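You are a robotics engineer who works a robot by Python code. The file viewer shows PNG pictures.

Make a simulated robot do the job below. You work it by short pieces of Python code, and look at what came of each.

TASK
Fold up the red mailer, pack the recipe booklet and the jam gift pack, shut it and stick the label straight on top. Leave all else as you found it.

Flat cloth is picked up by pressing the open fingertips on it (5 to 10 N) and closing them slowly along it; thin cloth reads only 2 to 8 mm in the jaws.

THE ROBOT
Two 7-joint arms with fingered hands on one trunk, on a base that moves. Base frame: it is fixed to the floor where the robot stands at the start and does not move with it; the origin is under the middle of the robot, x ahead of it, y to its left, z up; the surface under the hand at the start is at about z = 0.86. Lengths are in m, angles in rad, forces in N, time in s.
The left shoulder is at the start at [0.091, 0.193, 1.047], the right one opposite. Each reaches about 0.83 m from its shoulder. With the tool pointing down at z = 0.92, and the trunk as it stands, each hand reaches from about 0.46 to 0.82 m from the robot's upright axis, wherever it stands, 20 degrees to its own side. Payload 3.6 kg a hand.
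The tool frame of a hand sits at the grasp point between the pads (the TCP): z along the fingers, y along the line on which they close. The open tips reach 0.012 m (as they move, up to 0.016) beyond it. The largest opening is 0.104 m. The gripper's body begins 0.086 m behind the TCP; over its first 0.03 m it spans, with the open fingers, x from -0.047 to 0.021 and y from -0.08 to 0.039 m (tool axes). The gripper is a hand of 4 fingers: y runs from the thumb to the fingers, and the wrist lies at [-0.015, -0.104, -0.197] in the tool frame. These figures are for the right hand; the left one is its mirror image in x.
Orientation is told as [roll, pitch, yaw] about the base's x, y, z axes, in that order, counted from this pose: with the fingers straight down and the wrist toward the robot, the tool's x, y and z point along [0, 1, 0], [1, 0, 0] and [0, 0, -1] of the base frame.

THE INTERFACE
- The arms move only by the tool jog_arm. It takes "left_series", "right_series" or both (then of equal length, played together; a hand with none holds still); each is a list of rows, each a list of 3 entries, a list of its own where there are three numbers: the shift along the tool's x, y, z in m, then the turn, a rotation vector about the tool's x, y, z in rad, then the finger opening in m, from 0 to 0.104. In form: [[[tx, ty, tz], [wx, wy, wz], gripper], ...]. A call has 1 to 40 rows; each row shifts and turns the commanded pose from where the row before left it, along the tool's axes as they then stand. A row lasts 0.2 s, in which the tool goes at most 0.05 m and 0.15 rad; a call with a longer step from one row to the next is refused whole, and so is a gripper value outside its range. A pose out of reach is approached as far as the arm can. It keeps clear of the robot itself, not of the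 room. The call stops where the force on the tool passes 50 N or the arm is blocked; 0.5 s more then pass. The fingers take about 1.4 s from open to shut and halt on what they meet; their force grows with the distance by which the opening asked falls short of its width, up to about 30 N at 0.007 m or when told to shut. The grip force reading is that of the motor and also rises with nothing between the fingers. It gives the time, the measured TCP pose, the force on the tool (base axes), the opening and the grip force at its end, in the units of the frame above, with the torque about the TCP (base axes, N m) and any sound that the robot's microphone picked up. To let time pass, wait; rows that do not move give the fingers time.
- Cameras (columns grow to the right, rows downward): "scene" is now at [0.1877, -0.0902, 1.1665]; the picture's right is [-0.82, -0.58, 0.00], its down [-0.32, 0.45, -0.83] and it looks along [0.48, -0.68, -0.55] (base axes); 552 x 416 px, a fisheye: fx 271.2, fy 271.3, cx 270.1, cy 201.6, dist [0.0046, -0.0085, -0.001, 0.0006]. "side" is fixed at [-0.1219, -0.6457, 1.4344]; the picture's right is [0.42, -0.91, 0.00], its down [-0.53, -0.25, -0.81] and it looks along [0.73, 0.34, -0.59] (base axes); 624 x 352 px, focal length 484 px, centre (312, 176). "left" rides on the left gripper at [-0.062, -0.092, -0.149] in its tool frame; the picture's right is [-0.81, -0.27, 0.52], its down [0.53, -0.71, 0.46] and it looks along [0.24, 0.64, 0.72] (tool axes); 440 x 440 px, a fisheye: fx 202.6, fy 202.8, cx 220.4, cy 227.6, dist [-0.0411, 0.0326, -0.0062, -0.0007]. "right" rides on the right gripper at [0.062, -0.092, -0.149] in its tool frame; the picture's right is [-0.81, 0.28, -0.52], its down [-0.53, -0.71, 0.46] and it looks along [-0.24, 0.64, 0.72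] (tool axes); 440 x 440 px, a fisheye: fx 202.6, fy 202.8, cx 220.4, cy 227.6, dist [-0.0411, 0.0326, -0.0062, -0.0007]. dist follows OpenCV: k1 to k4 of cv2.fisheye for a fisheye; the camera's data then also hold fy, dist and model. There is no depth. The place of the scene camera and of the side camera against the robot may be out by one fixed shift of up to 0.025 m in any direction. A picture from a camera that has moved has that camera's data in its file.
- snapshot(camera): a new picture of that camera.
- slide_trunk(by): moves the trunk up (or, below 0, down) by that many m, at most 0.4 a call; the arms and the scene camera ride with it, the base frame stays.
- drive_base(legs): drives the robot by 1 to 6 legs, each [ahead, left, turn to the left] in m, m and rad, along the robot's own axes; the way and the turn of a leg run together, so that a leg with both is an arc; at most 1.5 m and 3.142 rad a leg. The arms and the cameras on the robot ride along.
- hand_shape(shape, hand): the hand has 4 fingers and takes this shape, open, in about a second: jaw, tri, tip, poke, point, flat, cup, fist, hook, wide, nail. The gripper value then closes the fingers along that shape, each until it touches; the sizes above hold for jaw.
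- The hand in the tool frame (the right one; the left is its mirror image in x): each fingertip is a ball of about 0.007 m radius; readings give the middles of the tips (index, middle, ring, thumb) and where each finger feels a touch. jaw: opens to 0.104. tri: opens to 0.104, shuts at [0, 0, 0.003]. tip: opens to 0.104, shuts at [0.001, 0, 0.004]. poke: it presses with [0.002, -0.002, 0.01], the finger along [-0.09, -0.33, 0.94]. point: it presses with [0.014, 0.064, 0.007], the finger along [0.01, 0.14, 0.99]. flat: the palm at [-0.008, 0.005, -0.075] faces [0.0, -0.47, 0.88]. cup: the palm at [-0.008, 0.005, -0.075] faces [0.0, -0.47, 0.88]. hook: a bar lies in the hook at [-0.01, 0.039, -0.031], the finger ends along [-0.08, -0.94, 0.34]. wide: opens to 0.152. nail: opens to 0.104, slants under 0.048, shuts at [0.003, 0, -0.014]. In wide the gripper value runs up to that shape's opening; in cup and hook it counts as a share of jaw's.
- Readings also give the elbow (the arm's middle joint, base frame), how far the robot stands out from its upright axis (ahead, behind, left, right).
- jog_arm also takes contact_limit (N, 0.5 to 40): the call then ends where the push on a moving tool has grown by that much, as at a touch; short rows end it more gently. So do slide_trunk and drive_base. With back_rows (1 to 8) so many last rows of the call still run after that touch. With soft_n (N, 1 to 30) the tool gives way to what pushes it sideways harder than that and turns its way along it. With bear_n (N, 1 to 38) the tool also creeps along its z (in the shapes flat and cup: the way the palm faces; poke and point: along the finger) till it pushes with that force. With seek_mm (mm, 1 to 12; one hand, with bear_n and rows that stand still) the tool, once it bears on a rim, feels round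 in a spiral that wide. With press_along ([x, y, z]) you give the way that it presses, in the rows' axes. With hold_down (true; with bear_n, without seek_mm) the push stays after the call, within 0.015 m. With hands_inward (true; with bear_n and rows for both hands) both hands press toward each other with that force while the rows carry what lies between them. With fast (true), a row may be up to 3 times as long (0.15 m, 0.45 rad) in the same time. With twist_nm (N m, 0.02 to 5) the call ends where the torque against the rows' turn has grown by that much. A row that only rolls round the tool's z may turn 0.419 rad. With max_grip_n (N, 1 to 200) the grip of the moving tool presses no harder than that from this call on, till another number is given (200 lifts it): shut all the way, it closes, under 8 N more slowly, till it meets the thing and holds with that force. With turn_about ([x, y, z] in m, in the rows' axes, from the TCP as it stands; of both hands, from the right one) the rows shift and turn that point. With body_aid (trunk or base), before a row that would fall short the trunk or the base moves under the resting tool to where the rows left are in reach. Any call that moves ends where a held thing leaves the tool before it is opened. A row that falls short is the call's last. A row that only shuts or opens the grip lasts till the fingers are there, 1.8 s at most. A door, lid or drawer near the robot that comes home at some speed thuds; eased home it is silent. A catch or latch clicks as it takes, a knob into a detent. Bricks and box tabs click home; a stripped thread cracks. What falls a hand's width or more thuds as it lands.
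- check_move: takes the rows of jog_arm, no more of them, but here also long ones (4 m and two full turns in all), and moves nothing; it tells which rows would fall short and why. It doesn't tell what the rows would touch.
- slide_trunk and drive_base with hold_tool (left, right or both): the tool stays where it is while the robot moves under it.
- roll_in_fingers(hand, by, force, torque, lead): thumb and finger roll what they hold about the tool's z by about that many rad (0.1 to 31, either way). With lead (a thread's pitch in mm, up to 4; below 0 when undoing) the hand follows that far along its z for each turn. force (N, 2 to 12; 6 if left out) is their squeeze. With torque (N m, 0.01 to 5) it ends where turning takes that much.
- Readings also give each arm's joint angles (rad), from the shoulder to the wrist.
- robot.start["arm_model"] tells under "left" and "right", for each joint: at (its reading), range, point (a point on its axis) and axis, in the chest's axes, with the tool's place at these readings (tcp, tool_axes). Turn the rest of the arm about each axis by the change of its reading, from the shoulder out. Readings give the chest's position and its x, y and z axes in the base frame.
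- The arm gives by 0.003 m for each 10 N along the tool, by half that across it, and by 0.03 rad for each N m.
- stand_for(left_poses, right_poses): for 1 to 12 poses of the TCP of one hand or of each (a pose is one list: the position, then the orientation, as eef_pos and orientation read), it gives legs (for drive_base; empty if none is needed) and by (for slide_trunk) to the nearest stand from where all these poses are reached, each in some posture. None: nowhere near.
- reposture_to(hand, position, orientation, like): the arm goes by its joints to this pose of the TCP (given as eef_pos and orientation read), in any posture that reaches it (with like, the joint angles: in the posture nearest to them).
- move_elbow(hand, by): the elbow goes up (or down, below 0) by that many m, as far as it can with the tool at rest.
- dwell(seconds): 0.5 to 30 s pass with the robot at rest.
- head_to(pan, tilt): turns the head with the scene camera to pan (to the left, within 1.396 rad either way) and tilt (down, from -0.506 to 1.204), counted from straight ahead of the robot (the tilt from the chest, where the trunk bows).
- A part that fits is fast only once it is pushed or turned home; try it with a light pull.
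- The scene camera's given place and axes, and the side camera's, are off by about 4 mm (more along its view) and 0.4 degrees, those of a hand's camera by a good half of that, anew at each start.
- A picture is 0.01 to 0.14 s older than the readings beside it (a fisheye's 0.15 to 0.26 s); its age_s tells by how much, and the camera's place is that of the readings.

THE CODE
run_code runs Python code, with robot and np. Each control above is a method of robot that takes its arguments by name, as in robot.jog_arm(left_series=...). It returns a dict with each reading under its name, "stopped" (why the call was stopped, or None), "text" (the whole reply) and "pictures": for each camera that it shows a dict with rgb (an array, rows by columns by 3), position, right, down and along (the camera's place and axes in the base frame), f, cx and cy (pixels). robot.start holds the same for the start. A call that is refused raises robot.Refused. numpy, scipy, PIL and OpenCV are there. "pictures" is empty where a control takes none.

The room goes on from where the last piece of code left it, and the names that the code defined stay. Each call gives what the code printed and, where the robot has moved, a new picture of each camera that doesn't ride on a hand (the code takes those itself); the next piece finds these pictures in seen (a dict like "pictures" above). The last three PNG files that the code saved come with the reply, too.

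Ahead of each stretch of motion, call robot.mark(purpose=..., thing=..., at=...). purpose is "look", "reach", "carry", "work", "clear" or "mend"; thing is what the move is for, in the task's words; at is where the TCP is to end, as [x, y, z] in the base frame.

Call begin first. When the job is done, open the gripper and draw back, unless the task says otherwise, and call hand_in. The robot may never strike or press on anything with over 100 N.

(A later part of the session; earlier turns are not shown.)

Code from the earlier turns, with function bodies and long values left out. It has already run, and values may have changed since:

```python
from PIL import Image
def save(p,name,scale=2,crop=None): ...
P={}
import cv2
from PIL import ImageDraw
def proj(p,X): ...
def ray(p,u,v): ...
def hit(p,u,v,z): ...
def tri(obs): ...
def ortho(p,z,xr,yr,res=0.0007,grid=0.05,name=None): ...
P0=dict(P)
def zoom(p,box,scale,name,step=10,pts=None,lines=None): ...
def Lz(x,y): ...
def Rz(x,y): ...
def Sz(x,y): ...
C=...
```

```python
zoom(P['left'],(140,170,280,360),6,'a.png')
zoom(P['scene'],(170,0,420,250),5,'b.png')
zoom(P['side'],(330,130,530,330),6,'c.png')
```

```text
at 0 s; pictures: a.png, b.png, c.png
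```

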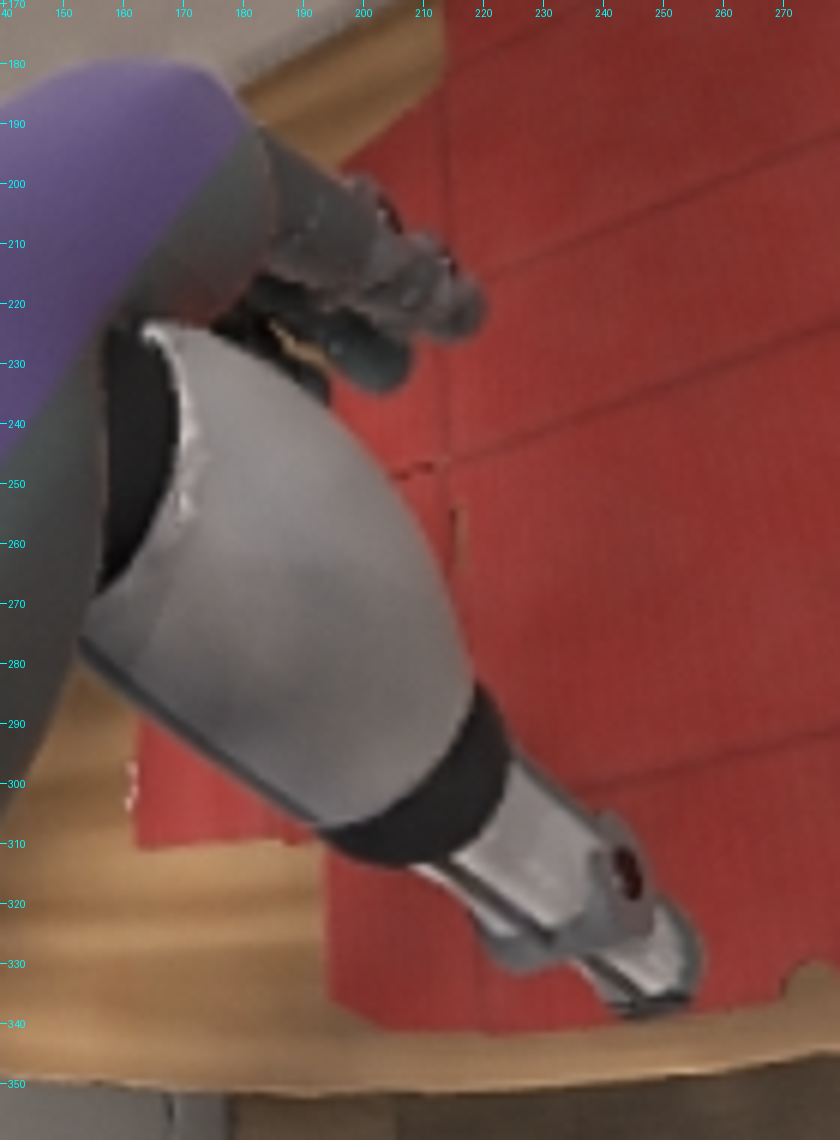

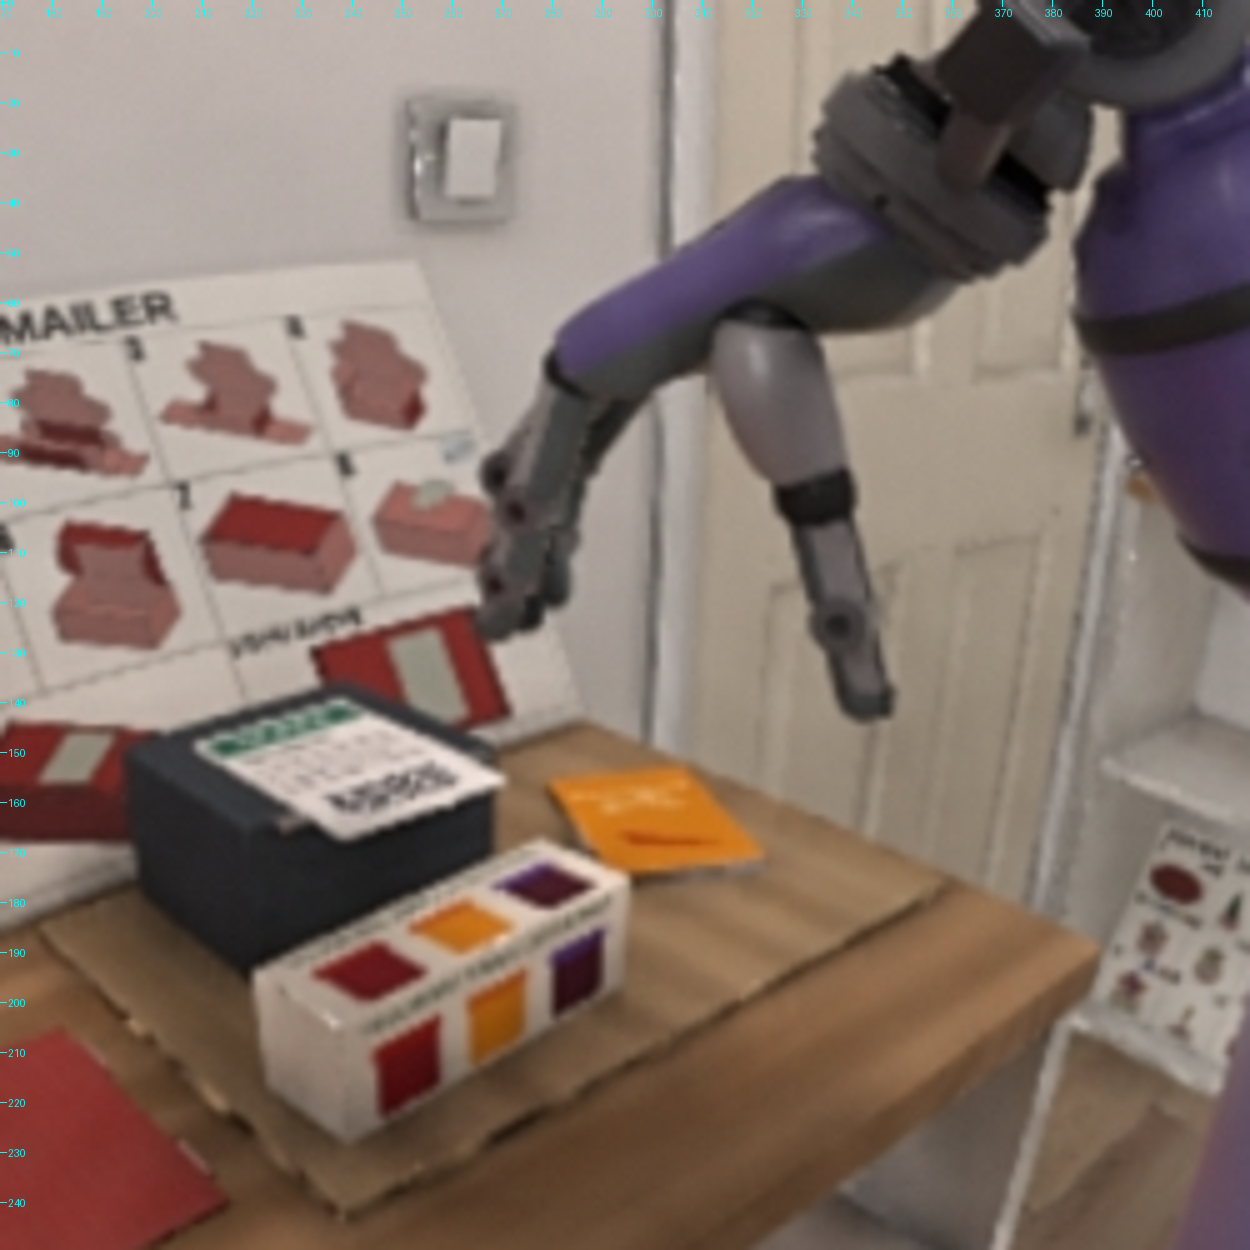

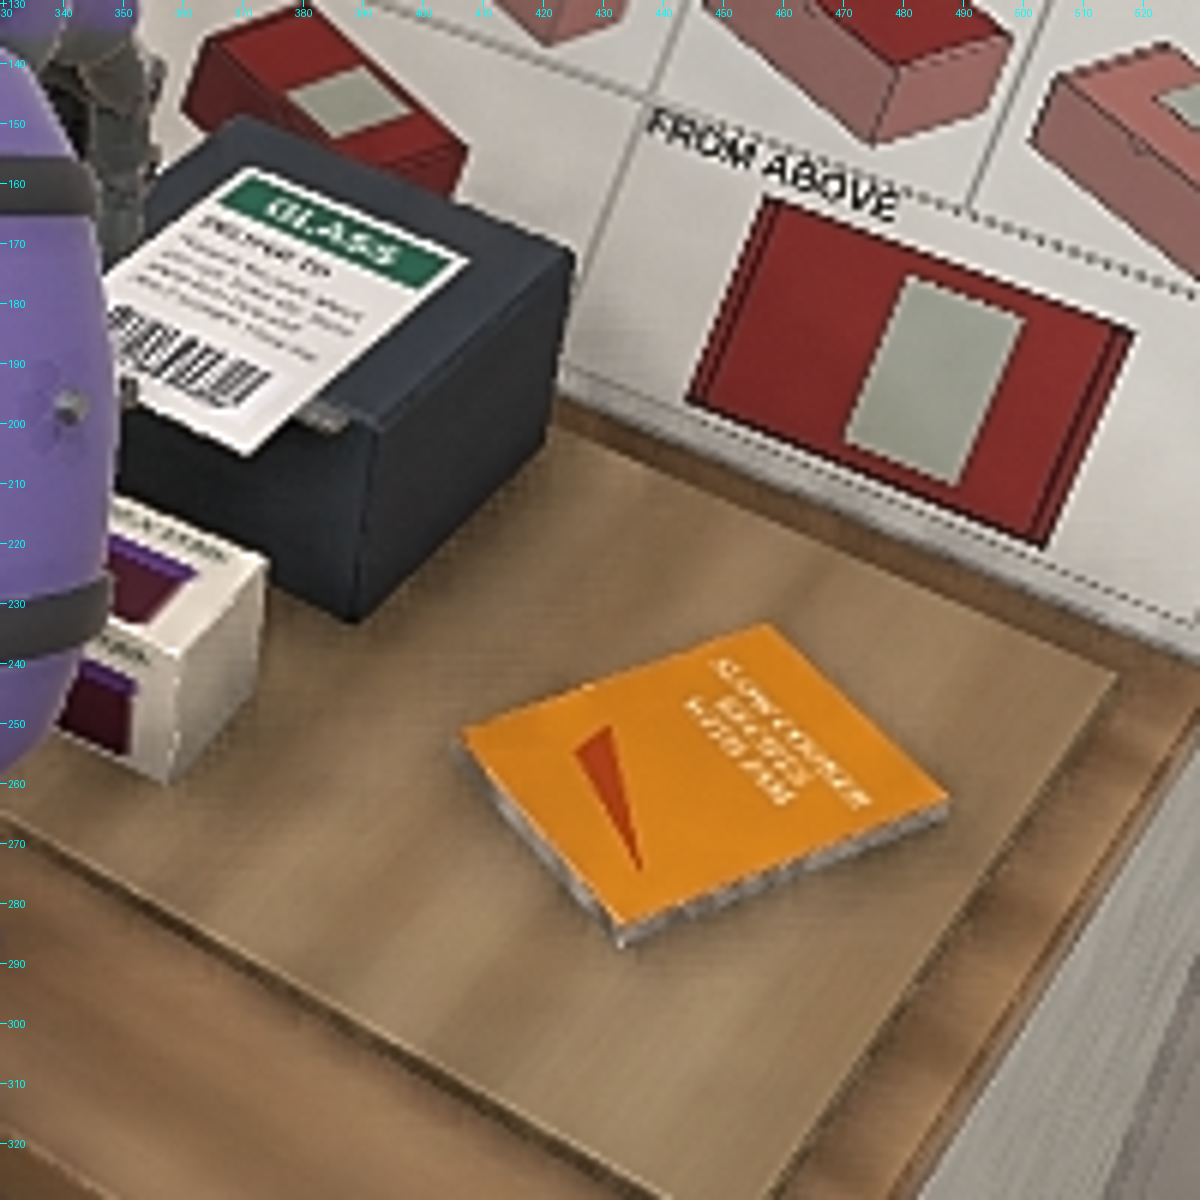

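```python
from scipy.spatial.transform import Rotation as Rot
from scipy.optimize import least_squares
R0=np.array([[0,1,0],[1,0,0],[0,0,-1.]]).T
def rpy2R(o): return Rot.from_euler('xyz',o).as_matrix()@R0
def R2rpy(R): return Rot.from_matrix(R@R0.T).as_euler('xyz')
AM=robot.start['arm_model']
def fk_chest(side,q):
    m=AM[side]; R=np.eye(3); t=np.zeros(3); pts=[]; axs=[]
    for i in range(7):
        a=np.array(m['axis'][i]); a=a/np.linalg.norm(a); p=np.array(m['point'][i])
        pts.append(R@p+t); axs.append(R@a)
        Ri=Rot.from_rotvec(a*(q[i]-m['at'][i])).as_matrix()
        t=R@(p-Ri@p)+t; R=R@Ri
    Rt=np.array(m['tool_axes']).T
    u,_,vt=np.linalg.svd(Rt); Rt=u@vt
    return R@np.array(m['tcp'])+t,R@Rt,np.array(pts),np.array(axs)
def chest_of(r): return np.array(r['chest position']),np.array(r['chest axes']).T
def fk(side,q,ch):
    p,R,pts,axs=fk_chest(side,q); c,Rc=ch
    return c+Rc@p,Rc@R,c+pts@Rc.T,axs@Rc.T
ch0=chest_of(robot.start)
for s in ['left','right']:
    p,R,pts,axs=fk(s,robot.start[s+'_joint angles'],ch0); print(p.round(4),R2rpy(R).round(3)); print(pts.round(3)); print(((pts-p)@R).round(3)[4:], (axs@R).round(2)[4:])
# profile of right hand from scene cam on plane y=-0.4338
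def orthoplane(p,o,ex,ey,xr,yr,res,name,grid=0.02):
    xs=np.arange(xr[0],xr[1],res); ys=np.arange(yr[0],yr[1],res)
    Yg,Xg=np.meshgrid(ys,xs,indexing='ij')
    X=np.asarray(o)+Xg[...,None]*np.asarray(ex)+Yg[...,None]*np.asarray(ey)
    uv=proj(p,X).astype(np.float32)
    I=Image.fromarray(cv2.remap(np.asarray(p['rgb']).astype(np.uint8),uv[...,0],uv[...,1],cv2.INTER_CUBIC)); D=ImageDraw.Draw(I)
    for x in np.arange(np.ceil(xr[0]/grid)*grid,xr[1],grid):
        c=(x-xr[0])/res; D.text((c-12,2),'%.2f'%x,fill=(0,255,255))
        for y in np.arange(np.ceil(yr[0]/grid)*grid,yr[1],grid):
            r=(y-yr[0])/res; D.line([c-2,r,c+2,r],fill=(0,255,255)); D.line([c,r-2,c,r+2],fill=(0,255,255))
    for y in np.arange(np.ceil(yr[0]/grid)*grid,yr[1],grid): D.text((2,(y-yr[0])/res-5),'%.2f'%y,fill=(0,255,255))
    if name: I.save(name)
    return I
orthoplane(P['scene'],robot.start['right_eef_pos'],[1,0,0],[0,0,-1],(-0.2,0.12),(-0.26,0.04),0.0003,'a.png')
zoom(P['scene'],(0,160,260,400),5,'b.png')
```

```text
[ 0.4821 -0.053   1.0817] [ 0. -0. -0.]
[[ 0.092  0.125  1.045]
 [ 0.092  0.193  1.045]
 [ 0.18   0.208  1.071]
 [ 0.388  0.218  1.144]
 [ 0.403  0.137  1.194]
 [ 0.378 -0.038  1.279]
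 [ 0.411 -0.038  1.235]]
[[ 0.19  -0.079 -0.112]
 [ 0.015 -0.104 -0.197]
 [ 0.015 -0.071 -0.153]] [[ 0.89  0.13  0.43]
 [-0.17 -0.79  0.59]
 [ 0.   -0.6  -0.8 ]]
[ 0.3593 -0.4334  1.0295] [ 0.001 -0.    -0.   ]
[[ 0.092 -0.124  1.045]
 [ 0.092 -0.192  1.045]
 [ 0.089 -0.282  1.021]
 [ 0.1   -0.5    0.988]
 [ 0.155 -0.502  1.067]
 [ 0.255 -0.449  1.227]
 [ 0.288 -0.449  1.183]]
[[-0.069 -0.205 -0.038]
 [-0.015 -0.105 -0.197]
 [-0.015 -0.071 -0.153]] [[ 0.28  0.51 -0.81]
 [-0.96  0.23 -0.18]
 [-0.    0.6   0.8 ]]
at 0 s; pictures: a.png, b.png
```

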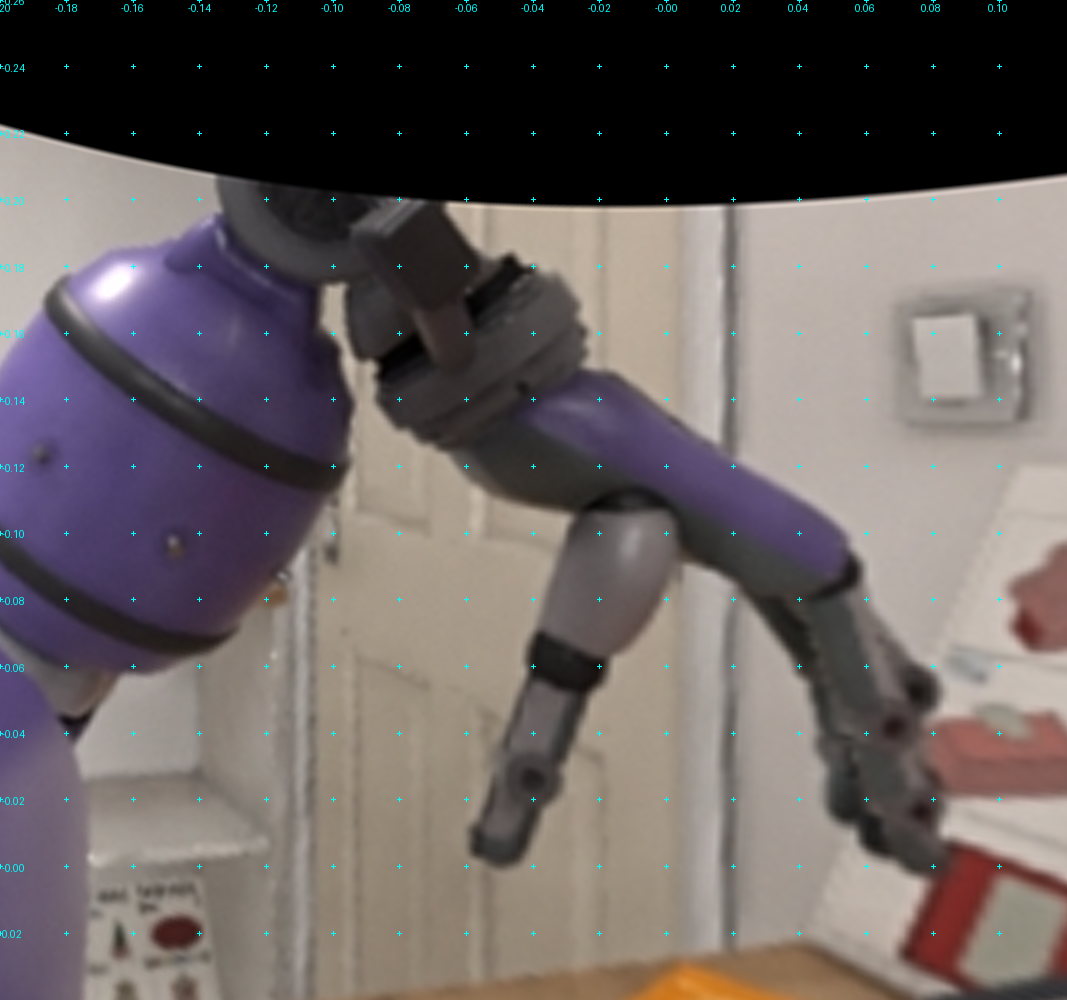

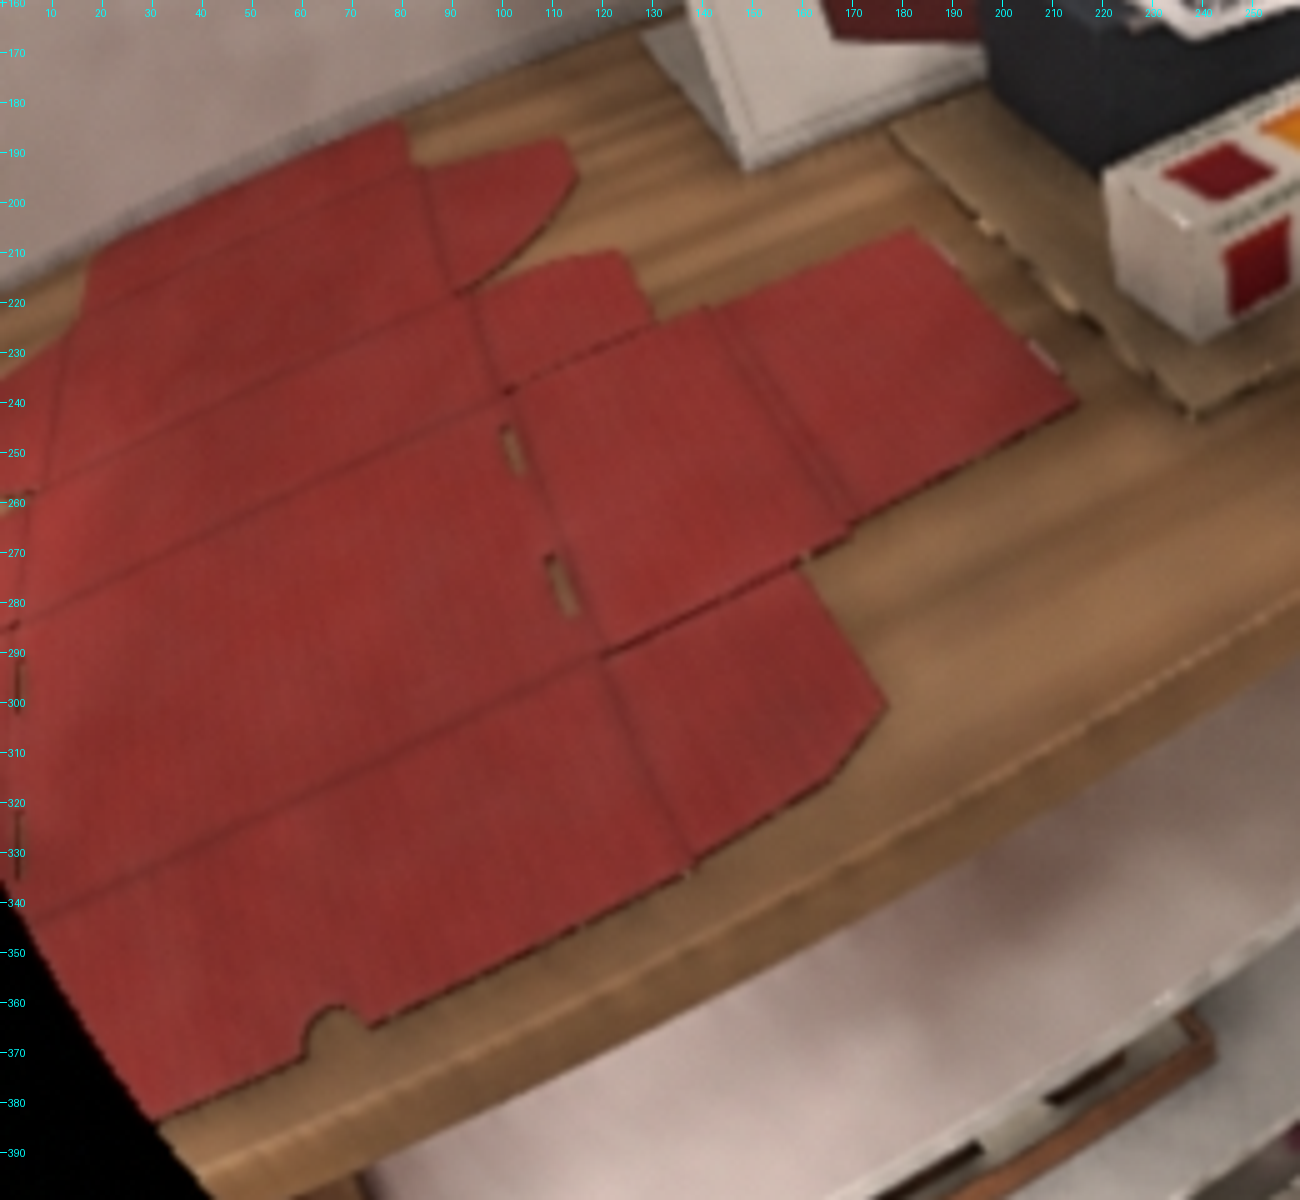

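```python
def Cz(x,y): return (P0['scene'],0+x/5-0.5,160+y/5-0.5)
OBS={ # name, sign (+1 left, -1 right)
('bF',-1):[Lz(889,735),Rz(445,612),Cz(602,657),Sz(882,727)],
('bF',1):[Rz(232,303),Sz(391,446)],
('bB',-1):[Lz(793,410),Rz(757,464),Cz(506,391)],
('bB',1):[Lz(322,586),Rz(503,214),Sz(757,273),Cz(20,623)],
('fw',-1):[Lz(939,948),Rz(240,723),Cz(690,872),Sz(645,864)],
('fw',1):[Lz(355,1061),Sz(166,563)],
('eFa',-1):[Lz(1057,686),Rz(528,735),Cz(797,566)],
('eFb',-1):[Lz(1105,840),Rz(375,834),Cz(888,706),Sz(868,936)],
('eFb',1):[Lz(224,1032),Sz(95,458)],
('eFc',-1):[Lz(1055,897),Rz(305,804),Cz(830,779),Sz(768,925)],
('eFc',1):[Lz(270,1056),Sz(98,507)],
('inF',-1):[Lz(1281,553),Rz(760,953),Cz(1081,403)],
('inF',1):[Lz(64,908),Sz(113,273)],
('inB',-1):[Lz(1137,287),Rz(1032,751),Cz(912,227)],
('inB',1):[Rz(372,104),Sz(437,136)],
('eBa',-1):[Lz(917,355),Rz(858,560),Cz(657,321)],
('lid',-1):[Lz(718,279),Rz(893,402),Cz(457,295)],
('dust',-1):[Lz(773,98),Rz(1139,440),Cz(562,138)],
('lidF',-1):[Lz(640,117),Rz(1078,346),Cz(424,166)],
('s1',-1):[Lz(855,653),Rz(520,561),Cz(563,584),Sz(966,662)],
('s1',1):[Rz(300,286),Sz(493,408)],
('s2',-1):[Lz(802,485),Rz(684,486),Cz(513,449)],
('s2',1):[Rz(447,237),Sz(680,318)],
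('oF',-1):[Lz(1093,657),Rz(570,770),Cz(843,538)],
('oB',-1):[Lz(964,344),Rz(884,594),Cz(707,305)],
('notch',-1):[Lz(657,1021),Rz(139,546),Cz(367,1029),Sz(415,724)],
('notch',1):[Lz(602,1033),Rz(119,510),Cz(303,1057),Sz(365,690)],
}
names=sorted(set(k[0] for k in OBS)); cams=['left','right','scene','side']
def camname(p): return [c for c in cams if p is P0[c]][0]
def adj(p,d):
    q=dict(p); Rm=Rot.from_rotvec(d[3:6]).as_matrix()
    q['position']=np.asarray(p['position'])+d[:3]
    for k in ['right','down','along']: q[k]=Rm@np.asarray(p[k])
    return q
def unpack(x):
    return x[:4],{c:x[4+6*i:10+6*i] for i,c in enumerate(cams)},{n:x[28+2*i:30+2*i] for i,n in enumerate(names)}
def W(pose,u,v,w=0):
    c,s=np.cos(pose[2]),np.sin(pose[2]); return np.array([pose[0]+c*u-s*v,pose[1]+s*u+c*v,pose[3]+w])
rs=robot.start
def tipw(r,side,i): return np.array(r[side+'_eef_pos'])+rpy2R(r[side+'_orientation'])@np.array(r[side+'_fingertips'][i])
extra=[('scene',tipw(rs,'right',3),(170+862/5-.5,694/5-.5)),('side',tipw(rs,'left',3),(80+300/7-.5,80+27/7-.5)),
       ('left',tipw(rs,'left',3),(140+658/6-.5,170+975/6-.5)),('left',tipw(rs,'left',0),(140+452/6-.5,170+307/6-.5))]
def resid(x):
    pose,cd,pt=unpack(x); PA={c:adj(P0[c],cd[c]) for c in cams}; r=[]
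    for (n,s),obs in OBS.items():
        X=W(pose,pt[n][0],s*pt[n][1])
        for p,u,v in obs: r+=list((proj(PA[camname(p)],X)-[u,v])/0.5)
    for c,X,uv in extra: r+=list((proj(PA[c],X)-uv)/1.5)
    for c in cams:
        r+=list(cd[c][:3]/(0.002 if c in('left','right') else 0.015))+list(cd[c][3:]/(0.004 if c in('left','right') else 0.006))
    r+=[(pt['bF'][0]+pt['bB'][0])/1e-4]
    return np.array(r)
x0=np.zeros(28+2*len(names)); x0[:4]=[0.567,-0.055,-0.237,0.877]
for i,n in enumerate(names):
    p,u,v=OBS[(n,-1)][0]; X=hit(p,u,v,0.877)-x0[[0,1,3]]
    x0[28+2*i]=X[0]*np.cos(-.237)+X[1]*np.sin(-.237); x0[29+2*i]=abs(-X[0]*np.sin(-.237)+X[1]*np.cos(-.237))
sol=least_squares(resid,x0,loss='soft_l1'); pose0,cd0,pt0=unpack(sol.x)
print(pose0.round(4),np.sqrt(np.mean(sol.fun**2))); print(np.sqrt(np.diag(np.linalg.inv(sol.jac.T@sol.jac)))[:4])
for c in cams: print(c,cd0[c].round(4))
for n in names: print(n,pt0[n].round(4))
PA0={c:adj(P0[c],cd0[c]) for c in cams}
Uv=np.array([np.cos(pose0[2]),np.sin(pose0[2]),0]); Vv=np.array([-Uv[1],Uv[0],0])
orthoplane(PA0['left'],W(pose0,0,0),-Vv,-Uv,(-0.32,0.40),(-0.38,0.2),0.0005,'a.png')
orthoplane(PA0['scene'],W(pose0,0,0),-Vv,-Uv,(-0.12,0.70),(-0.38,0.2),0.0006,'b.png')
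```

```text
[ 0.5791 -0.0517 -0.2508  0.8629] 0.7003244376612761
[0.00310099 0.00192659 0.00321494 0.00348301]
left [0.0025 0.0005 0.0012 0.0025 0.0025 0.0011]
right [ 0.0021 -0.0017 -0.0021 -0.0078  0.0078 -0.0075]
scene [-0.0039 -0.0128 -0.0121  0.0067 -0.0008 -0.001 ]
side [-0.005  -0.0059 -0.0021 -0.0005  0.0004 -0.0074]
bB [0.0729 0.1165]
bF [-0.0729  0.116 ]
dust [0.261  0.1796]
eBa [0.075  0.1808]
eFa [-0.0768  0.1812]
eFb [-0.1367  0.1822]
eFc [-0.1495  0.1584]
fw [-0.1539  0.1144]
inB [0.0657 0.2886]
inF [-0.0659  0.2885]
lid [0.156  0.1083]
lidF [0.2909 0.1068]
notch [-0.1548  0.0112]
oB [0.0715 0.2014]
oF [-0.0727  0.1988]
s1 [-0.0381  0.1119]
s2 [0.0377 0.1118]
at 0 s; pictures: a.png, b.png
```

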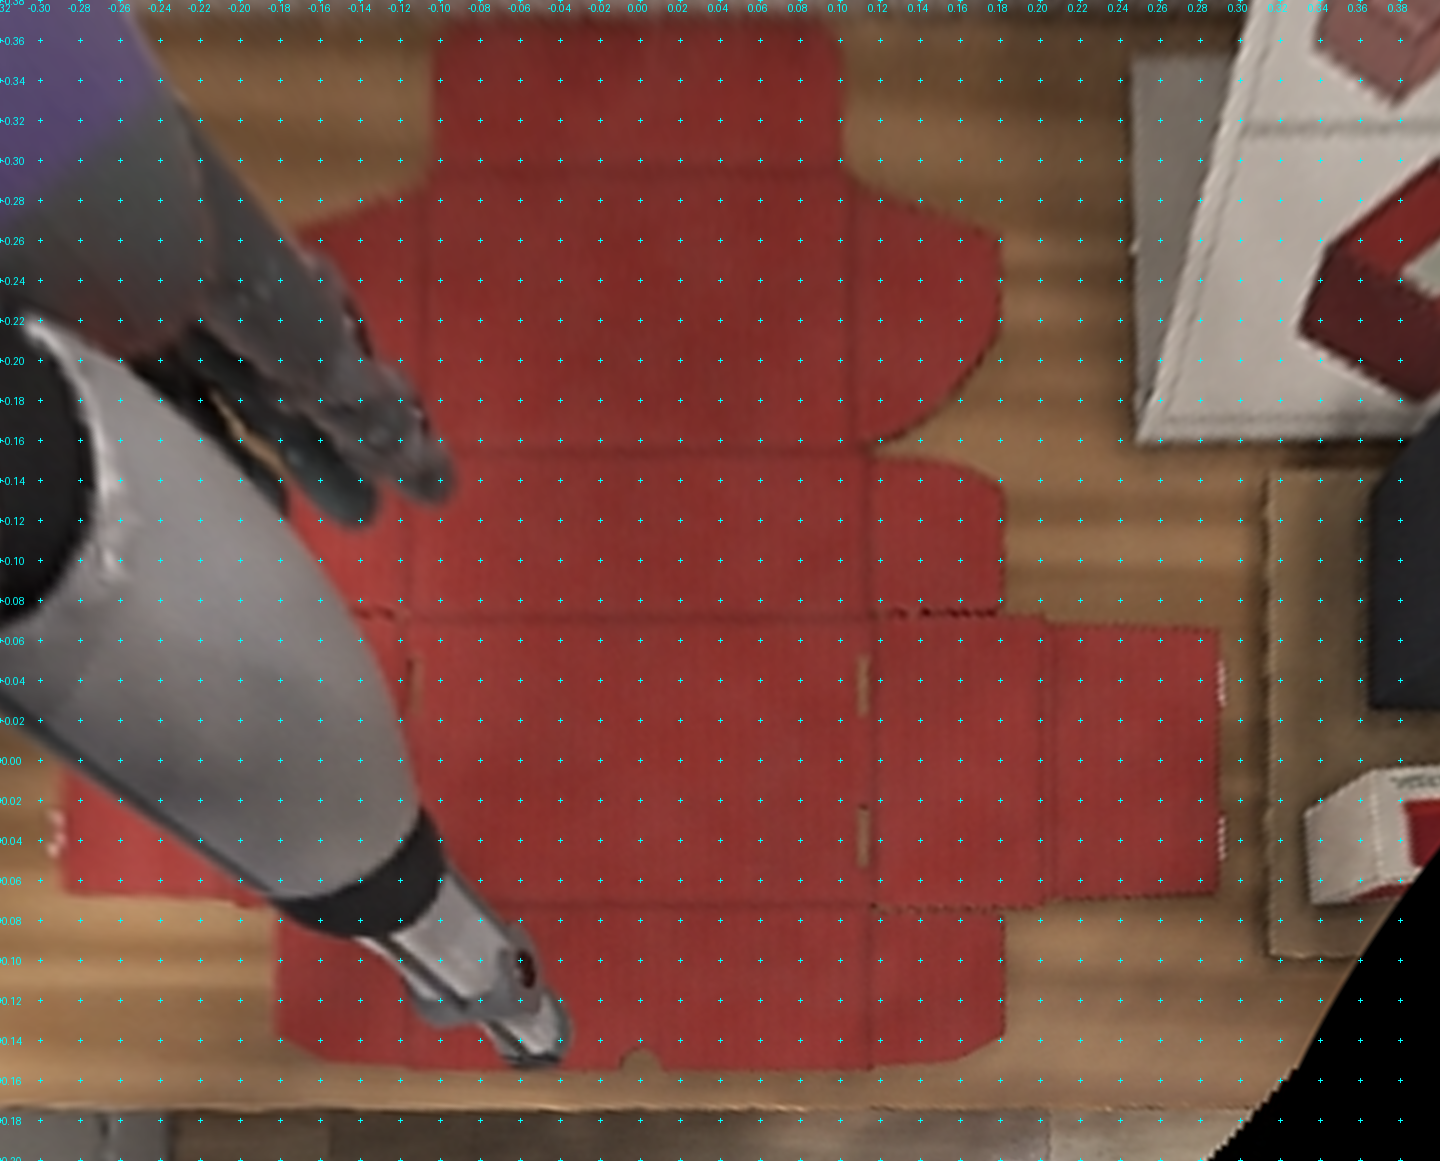

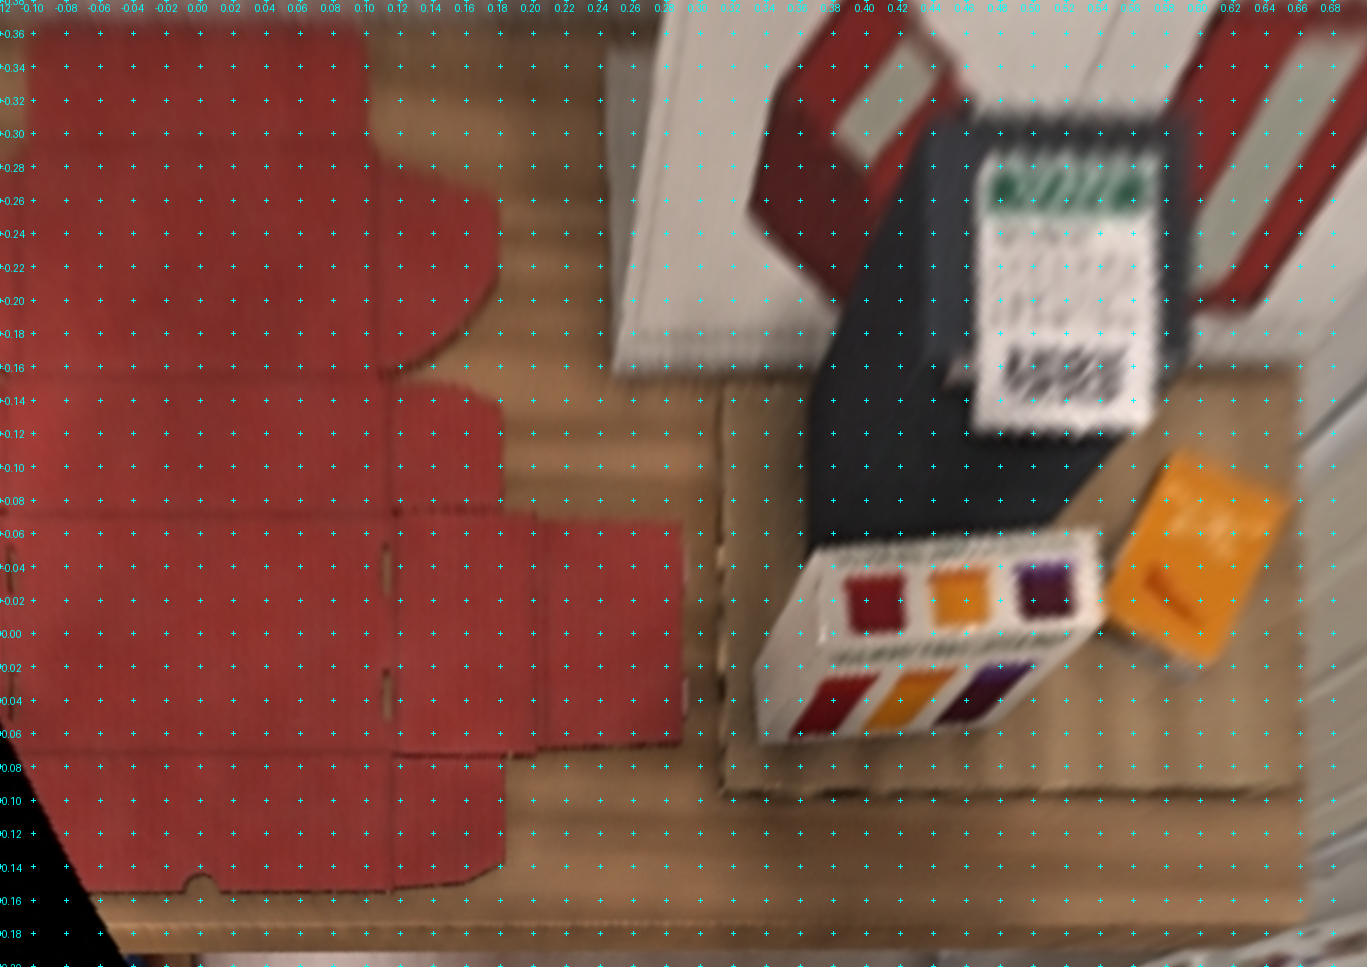

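```python
box=pose0.copy()
def Rz_(a): return Rot.from_rotvec([0,0,a]).as_matrix()
def HR(yaw=0,pitch=0,roll=0,bx=None):
    # hand orientation: yaw (deg, to the left, from the bench normal), pitch (deg, + = fingers swing toward tool +y, wrist sinks), roll about the horizontal y
    b=box if bx is None else bx
    return Rz_(b[2]+np.radians(yaw))@Rot.from_rotvec([np.radians(roll),0,0]).as_matrix()@Rot.from_rotvec([0,-np.radians(pitch),0]).as_matrix()@R0
def B(u,v,w=0): return W(box,u,v,w)
def ik(side,p,R,ch,q0,wreg=0.01,tries=1):
    lo,hi=np.array(AM[side]['range']).T; best=None
    for t in range(tries):
        qs=np.clip(q0 if t==0 else lo+(hi-lo)*np.random.rand(7),lo+1e-3,hi-1e-3)
        def f(q):
            pp,RR,_,_=fk(side,q,ch)
            return np.r_[(pp-p)*10,Rot.from_matrix(RR@R.T).as_rotvec()*2,wreg*(q-np.asarray(q0)),0.03*((q-(lo+hi)/2)/((hi-lo)/2))**5]
        s=least_squares(f,qs,bounds=(lo,hi),max_nfev=40)
        if best is None or s.cost<best.cost: best=s
    q=best.x; pp,RR,pts,_=fk(side,q,ch)
    return q,np.linalg.norm(pp-p),np.linalg.norm(Rot.from_matrix(RR@R.T).as_rotvec()),min((q-lo).min(),(hi-q).min()),pts
def pose6(p,R): return [float(x) for x in np.r_[p,R2rpy(R)]]
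Lp=[pose6(B(0,0.05,0.01),HR(-60)),pose6(B(0,0.29,0.01),HR(-90,15)),pose6(B(0.11,0.19,0.01),HR(-70,10)),pose6(B(0,0.1,0.06),HR(-90,0))]
Rp=[pose6(B(-0.15,-0.04,0.01),HR(20,15)),pose6(B(0,-0.29,0.01),HR(90,15)),pose6(B(0.11,-0.19,0.01),HR(70,10)),pose6(B(0,-0.1,0.06),HR(90,0)),pose6(B(0,-0.05,0.01),HR(60))]
print(robot.stand_for(left_poses=Lp,right_poses=Rp))
for nm,ch in [('now',ch0),('up.12',(np.array([0.05,0,1.18]),Rot.from_rotvec([0,0.45,0]).as_matrix())),('up.2',(np.array([0.02,0,1.26]),Rot.from_rotvec([0,0.3,0]).as_matrix()))]:
  for turn in [0,-0.25]:
    chh=(Rz_(turn)@ch[0],Rz_(turn)@ch[1])
    print(nm,turn)
    for s,PP in [('left',Lp),('right',Rp)]:
        out=[]
        for ps in PP:
            q,e,er,m,pts=ik(s,np.array(ps[:3]),rpy2R(ps[3:]),chh,np.array([1.5,0.8,-0.8 if s=='left' else 0.8,1.5,1.3,-1.3,0.5]))
            out.append('%.3f/%.2f/m%.2f'%(e,er,m))
        print('  ',s,out)
```

```text
{'stopped': None, 'text': 'legs: [[0.15, 0.075, 0.0], [0.0, 0.0, -0.262]]\nby: 0.2', 'legs': [[0.15, 0.075, 0.0], [0.0, 0.0, -0.262]], 'by': 0.2, 'pictures': {}}
now 0
   left ['0.000/0.00/m0.66', '0.017/0.09/m0.15', '0.019/0.10/m0.16', '0.000/0.00/m0.38']
   right ['0.016/0.07/m0.00', '0.000/0.00/m0.38', '0.000/0.00/m0.51', '0.000/0.00/m0.42', '0.000/0.00/m0.52']
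now -0.25
   left ['0.000/0.00/m0.67', '0.001/0.00/m0.06', '0.000/0.00/m0.27', '0.000/0.00/m0.40']
   right ['0.000/0.00/m0.08', '0.000/0.00/m0.36', '0.000/0.00/m0.51', '0.000/0.00/m0.42', '0.000/0.00/m0.54']
up.12 0
   left ['0.000/0.00/m0.73', '0.032/0.18/m0.16', '0.035/0.19/m0.16', '0.000/0.00/m0.46']
   right ['0.000/0.00/m0.10', '0.000/0.00/m0.43', '0.000/0.00/m0.61', '0.000/0.00/m0.51', '0.000/0.00/m0.66']
up.12 -0.25
   left ['0.000/0.00/m0.86', '0.016/0.09/m0.17', '0.015/0.08/m0.16', '0.000/0.00/m0.51']
   right ['0.000/0.00/m0.27', '0.000/0.00/m0.39', '0.000/0.00/m0.45', '0.000/0.00/m0.50', '0.000/0.00/m0.59']
up.2 0
   left ['0.000/0.00/m0.56', '0.053/0.30/m0.16', '0.061/0.30/m0.16', '0.009/0.05/m0.17']
   right ['0.000/0.00/m0.37', '0.000/0.00/m0.43', '0.001/0.00/m0.24', '0.000/0.00/m0.56', '0.000/0.00/m0.76']
up.2 -0.25
   left ['0.000/0.00/m0.97', '0.036/0.20/m0.16', '0.038/0.20/m0.16', '0.000/0.00/m0.56']
   right ['0.000/0.00/m0.52', '0.004/0.02/m0.18', '0.022/0.11/m0.16', '0.000/0.00/m0.50', '0.000/0.00/m0.48']
at 0 s; pictures: scene, side
```

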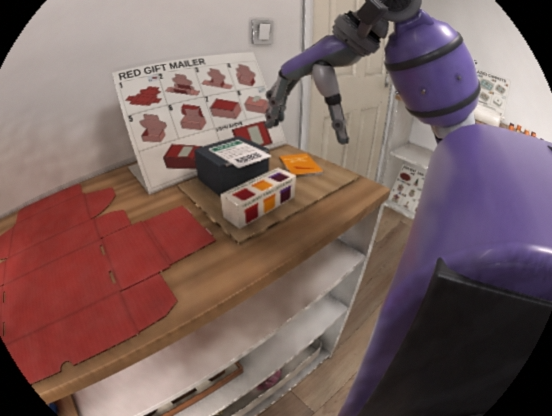

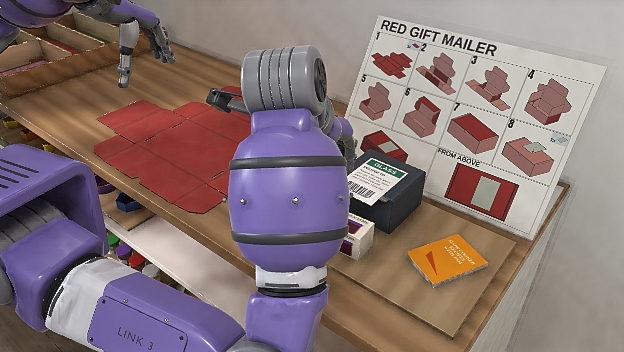

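```python
S={}
def show(r,sides=('left','right')):
    S['r']=r
    print('t',r.get('time_s'),'stopped:',r.get('stopped'))
    for s in sides:
        p=np.array(r[s+'_eef_pos']); d=Rz_(-box[2])@(p-B(0,0))
        print(' ',s,'box',d.round(4),'rpy',r[s+'_orientation'],'F',(Rz_(-box[2])@np.array(r[s+'_wrist_force'])).round(1),'gap',r[s+'_finger_gap'],'grip',r[s+'_grip_force'],'q',np.round(r[s+'_joint angles'],2))
    known=('time_s','left_eef','left_ori','left_wrist','left_torque','left_finger','left_grip','left_shape','left_joint','left_elbow','right_eef','right_ori','right_wrist','right_torque','right_finger','right_grip','right_shape','right_joint','right_elbow','trunk travel','robot x','stands out','chest','head pan')
    for l in r['text'].split('\n'):
        if not l.startswith(known): print('  |',l)
for uv in [(760/2.5,1020/2.5),(890/2.5,945/2.5),(810/2.5,975/2.5)]: print(hit(PA0['left'],*uv,0.06).round(3))
robot.mark(purpose='reach',thing='red mailer',at=[float(x) for x in B(0,0.05,0.01)])
r=robot.slide_trunk(by=0.17,hold_tool='both'); show(r); print(r['text'])
r=robot.head_to(pan=0.0,tilt=0.55); print(r['head pan, tilt'])
```

```text
[0.019 0.208 0.06 ]
[ 0.065 -0.108  0.06 ]
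[0.083 0.071 0.06 ]
t 3.2 stopped: None
  left box [-0.0936 -0.0256  0.2195] rpy [0.0, 0.002, -0.001] F [ 0.3 -1.4 -0.5] gap 0.1039 grip 0.0 q [ 2.01  0.26 -1.39  1.89  1.   -1.75  1.52]
  right box [-0.1179 -0.4246  0.1686] rpy [0.0, 0.001, 0.0] F [ 0.1 -0.7  0.7] gap 0.1036 grip 0.0 q [ 0.22  0.88  0.82  2.21  1.13 -1.72  0.08]
time_s: 3.2
left_eef_pos: [0.4821, -0.0532, 1.0824]
left_orientation: [0.0, 0.002, -0.001]
left_wrist_force: [-0.1, -1.4, -0.5]
left_torque: [0.0, 0.02, 0.03]
left_finger_gap: 0.1039
left_grip_force: 0.0
left_shape: jaw
left_fingertips: [[-0.0061, 0.0575, 0.0034], [0.0113, 0.0586, 0.0041], [0.0277, 0.0608, 0.0002], [0.0, -0.0598, 0.0017]]
left_joint angles: [2.014, 0.262, -1.386, 1.89, 1.0, -1.751, 1.52]
left_elbow: [0.3676, 0.2462, 1.2252]
right_eef_pos: [0.3595, -0.4337, 1.0315]
right_orientation: [0.0, 0.001, 0.0]
right_wrist_force: [-0.1, -0.7, 0.7]
right_torque: [-0.01, -0.02, -0.01]
right_finger_gap: 0.1036
right_grip_force: 0.0
right_shape: jaw
right_fingertips: [[0.0057, 0.0585, 0.0029], [-0.0107, 0.0592, 0.0043], [-0.0282, 0.0591, -0.0003], [-0.0006, -0.0591, 0.0018]]
right_joint angles: [0.222, 0.878, 0.824, 2.208, 1.133, -1.719, 0.08]
right_elbow: [0.0444, -0.4457, 1.0316]
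trunk travel left (down, up): [-0.445, 0.091]
robot x, y, heading: [-0.0024, -0.0003, 0.004]
stands out: [0.558, 0.26, 0.302, 0.524]
chest position: [0.0409, -0.0001, 1.2217]
chest axes: [[0.9139, 0.0, -0.4059], [0.0, 1.0, 0.0], [0.4059, 0.0, 0.9139]]
head pan, tilt: [-0.953, 0.586]
[-0.002, 0.552]
at 5 s; pictures: scene, side
```

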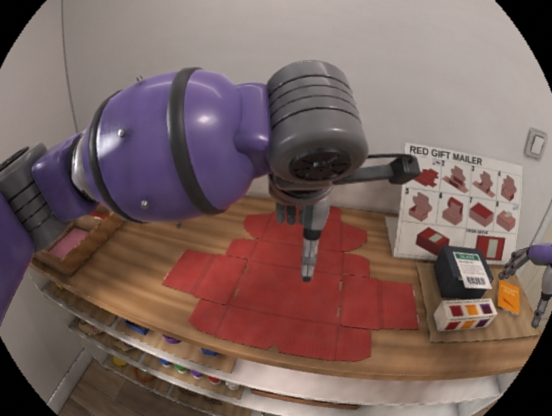

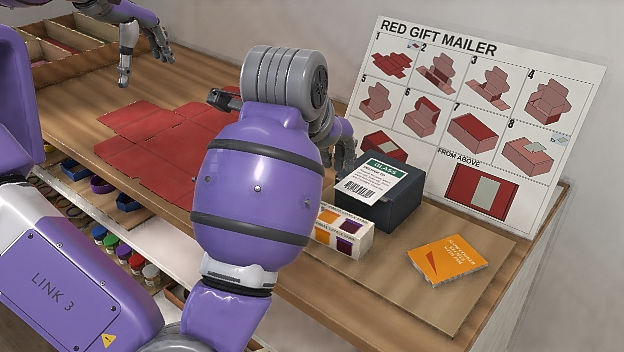

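```python
ch1=chest_of(S['r'])
Lp2=Lp+[pose6(B(-0.03,0.04,0.01),HR(-70)),pose6(B(-0.1,0.14,0.05),HR(-30,0)),pose6(B(0.05,0.14,0.05),HR(-60,0))]
Rp2=Rp+[pose6(B(-0.05,-0.04,0.06),HR(20,15)),pose6(B(0.03,-0.6,0.01),HR(-20)),pose6(B(-0.04,-0.41,0.03),HR(0)),pose6(B(0.01,-0.42,0.085),HR(20,70)),pose6(B(0.07,0,0.25),HR(30,40))]
for dist in [0.57,0.52,0.48,0.44]:
    bp=B(-dist,0); bp[2]=0
    chh=(bp+Rz_(box[2])@ch1[0],Rz_(box[2])@ch1[1])
    print(dist,bp.round(3))
    for s,PP in [('left',Lp2),('right',Rp2)]:
        out=[]
        for ps in PP:
            q,e,er,m,pts=ik(s,np.array(ps[:3]),rpy2R(ps[3:]),chh,np.array([1.2,0.6,-0.8 if s=='left' else 0.8,1.5,1.1,-1.3,0.5]))
            out.append('%.3f/m%.2f'%(e,m))
        print('  ',s,out)
P={c:robot.snapshot(camera=c)['pictures'][c] for c in cams}
print({k:v for k,v in P['scene'].items() if k!='rgb'})
save(P['left'],'a.png',2); save(P['right'],'b.png',2)
```

```text
0.57 [0.027 0.09  0.   ]
   left ['0.000/m0.88', '0.003/m0.19', '0.010/m0.17', '0.000/m0.59', '0.000/m0.85', '0.000/m0.39', '0.000/m0.78']
   right ['0.000/m0.21', '0.002/m0.19', '0.010/m0.17', '0.000/m0.45', '0.000/m0.66', '0.000/m0.45', '0.000/m0.34', '0.000/m0.72', '0.000/m0.60', '0.000/m0.59']
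0.52 [0.075 0.077 0.   ]
   left ['0.000/m0.85', '0.000/m0.42', '0.000/m0.71', '0.000/m0.62', '0.000/m0.80', '0.000/m0.20', '0.000/m0.80']
   right ['0.000/m0.08', '0.000/m0.33', '0.000/m0.55', '0.000/m0.47', '0.000/m0.65', '0.000/m0.27', '0.000/m0.87', '0.000/m0.68', '0.000/m0.56', '0.000/m0.49']
0.48 [0.114 0.067 0.   ]
   left ['0.000/m0.67', '0.000/m0.47', '0.000/m0.76', '0.000/m0.65', '0.000/m0.62', '0.000/m0.07', '0.000/m0.82']
   right ['0.004/m0.00', '0.000/m0.37', '0.000/m0.56', '0.000/m0.49', '0.000/m0.65', '0.000/m0.14', '0.000/m0.86', '0.000/m0.55', '0.000/m0.53', '0.000/m0.33']
0.44 [0.153 0.058 0.   ]
   left ['0.000/m0.51', '0.000/m0.51', '0.000/m0.90', '0.000/m0.66', '0.000/m0.47', '0.011/m0.00', '0.000/m0.66']
   right ['0.022/m0.00', '0.000/m0.40', '0.000/m0.58', '0.000/m0.51', '0.000/m0.51', '0.000/m0.02', '0.000/m0.82', '0.000/m0.43', '0.000/m0.51', '0.000/m0.18']
{'position': array([ 1.9080e-01, -1.0000e-04,  1.3427e+00]), 'right': array([-0.0015, -1.    ,  0.    ]), 'down': array([-5.238e-01,  8.000e-04, -8.518e-01]), 'along': array([ 0.8518, -0.0013, -0.5238]), 'f': 271.2, 'cx': 270.1, 'cy': 201.6, 'fy': 271.3, 'dist': array([ 0.0046, -0.0085, -0.001 ,  0.0006]), 'model': 'fisheye', 'age_s': 0.155}
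at 5 s; pictures: a.png, b.png
```

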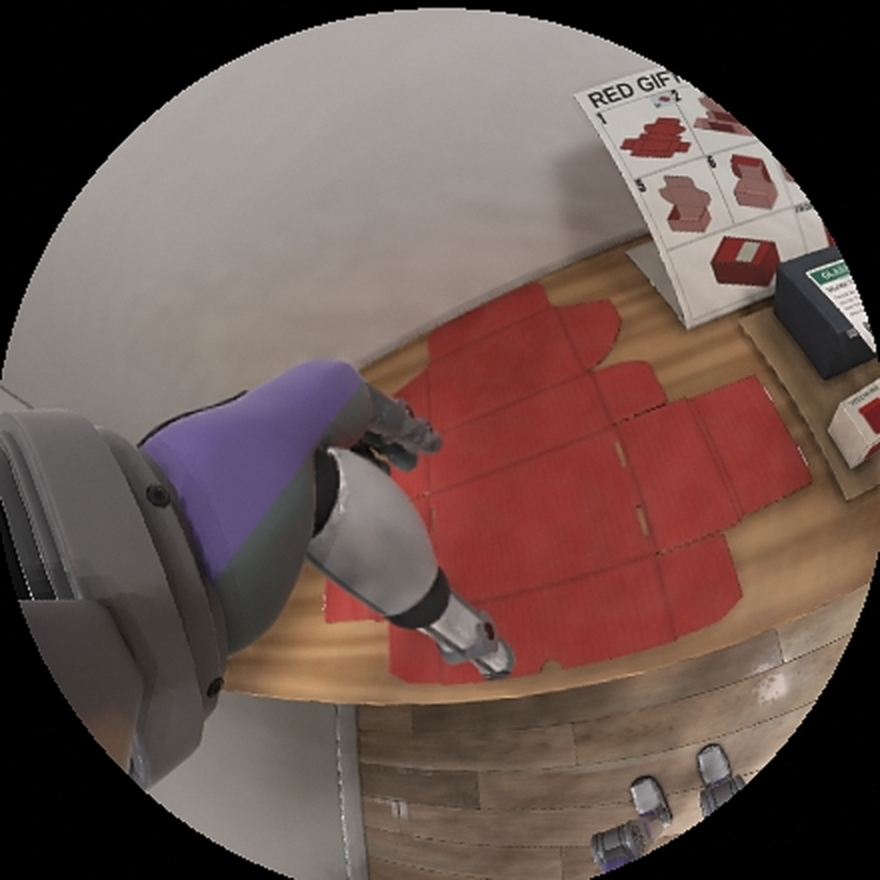

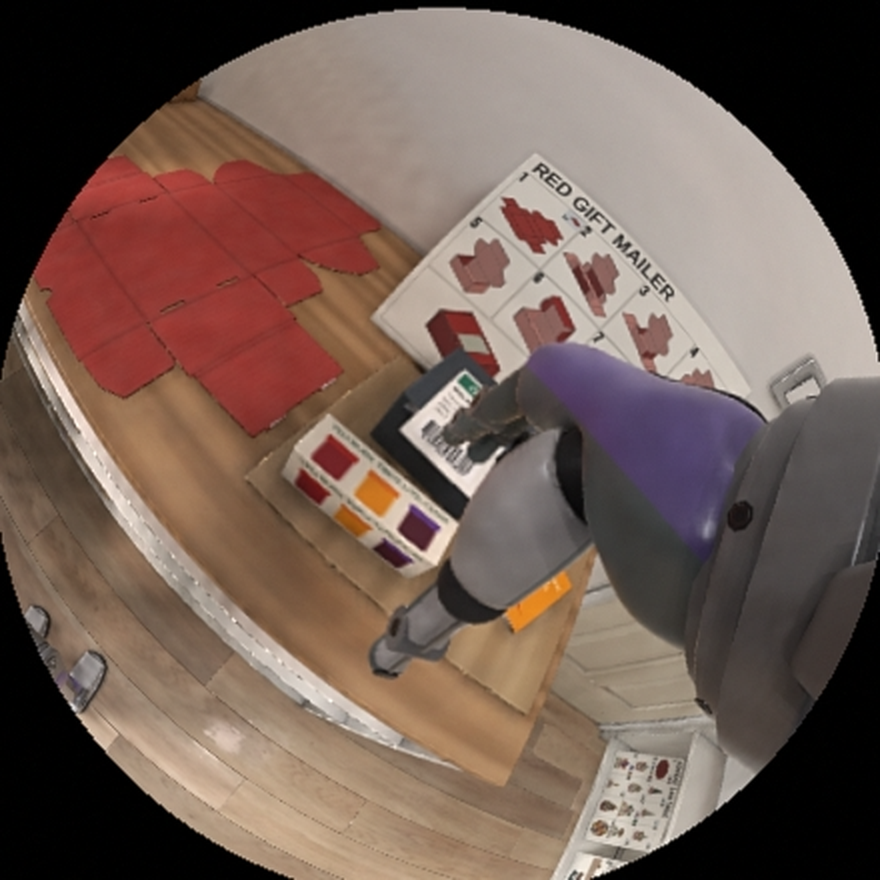

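```python
robot.mark(purpose='reach',thing='red mailer',at=[float(x) for x in B(0,0.05,0.01)])
r=robot.drive_base(legs=[[0.057,0.088,-0.255]]); show(r); print(r['robot x, y, heading'],r['chest position'])
P={c:robot.snapshot(camera=c)['pictures'][c] for c in cams}; P1=dict(P); r1=r
save(P['left'],'a.png',2); save(P['right'],'b.png',2); save(P['scene'],'c.png',2.5)
```

```text
t 6.7 stopped: None
  left box [-0.047  -0.0552  0.2207] rpy [-0.002, -0.002, -0.253] F [-0.2 -0.1  0. ] gap 0.1039 grip 0.0 q [ 2.02  0.26 -1.39  1.89  1.   -1.75  1.52]
  right box [-0.169  -0.4353  0.1683] rpy [0.0, -0.001, -0.255] F [0.3 0.8 0.4] gap 0.1036 grip 0.0 q [ 0.22  0.88  0.83  2.21  1.13 -1.72  0.08]
[0.067, 0.0805, -0.252] [0.1072, 0.07, 1.2219]
at 7 s; pictures: scene, side, a.png, b.png, c.png
```

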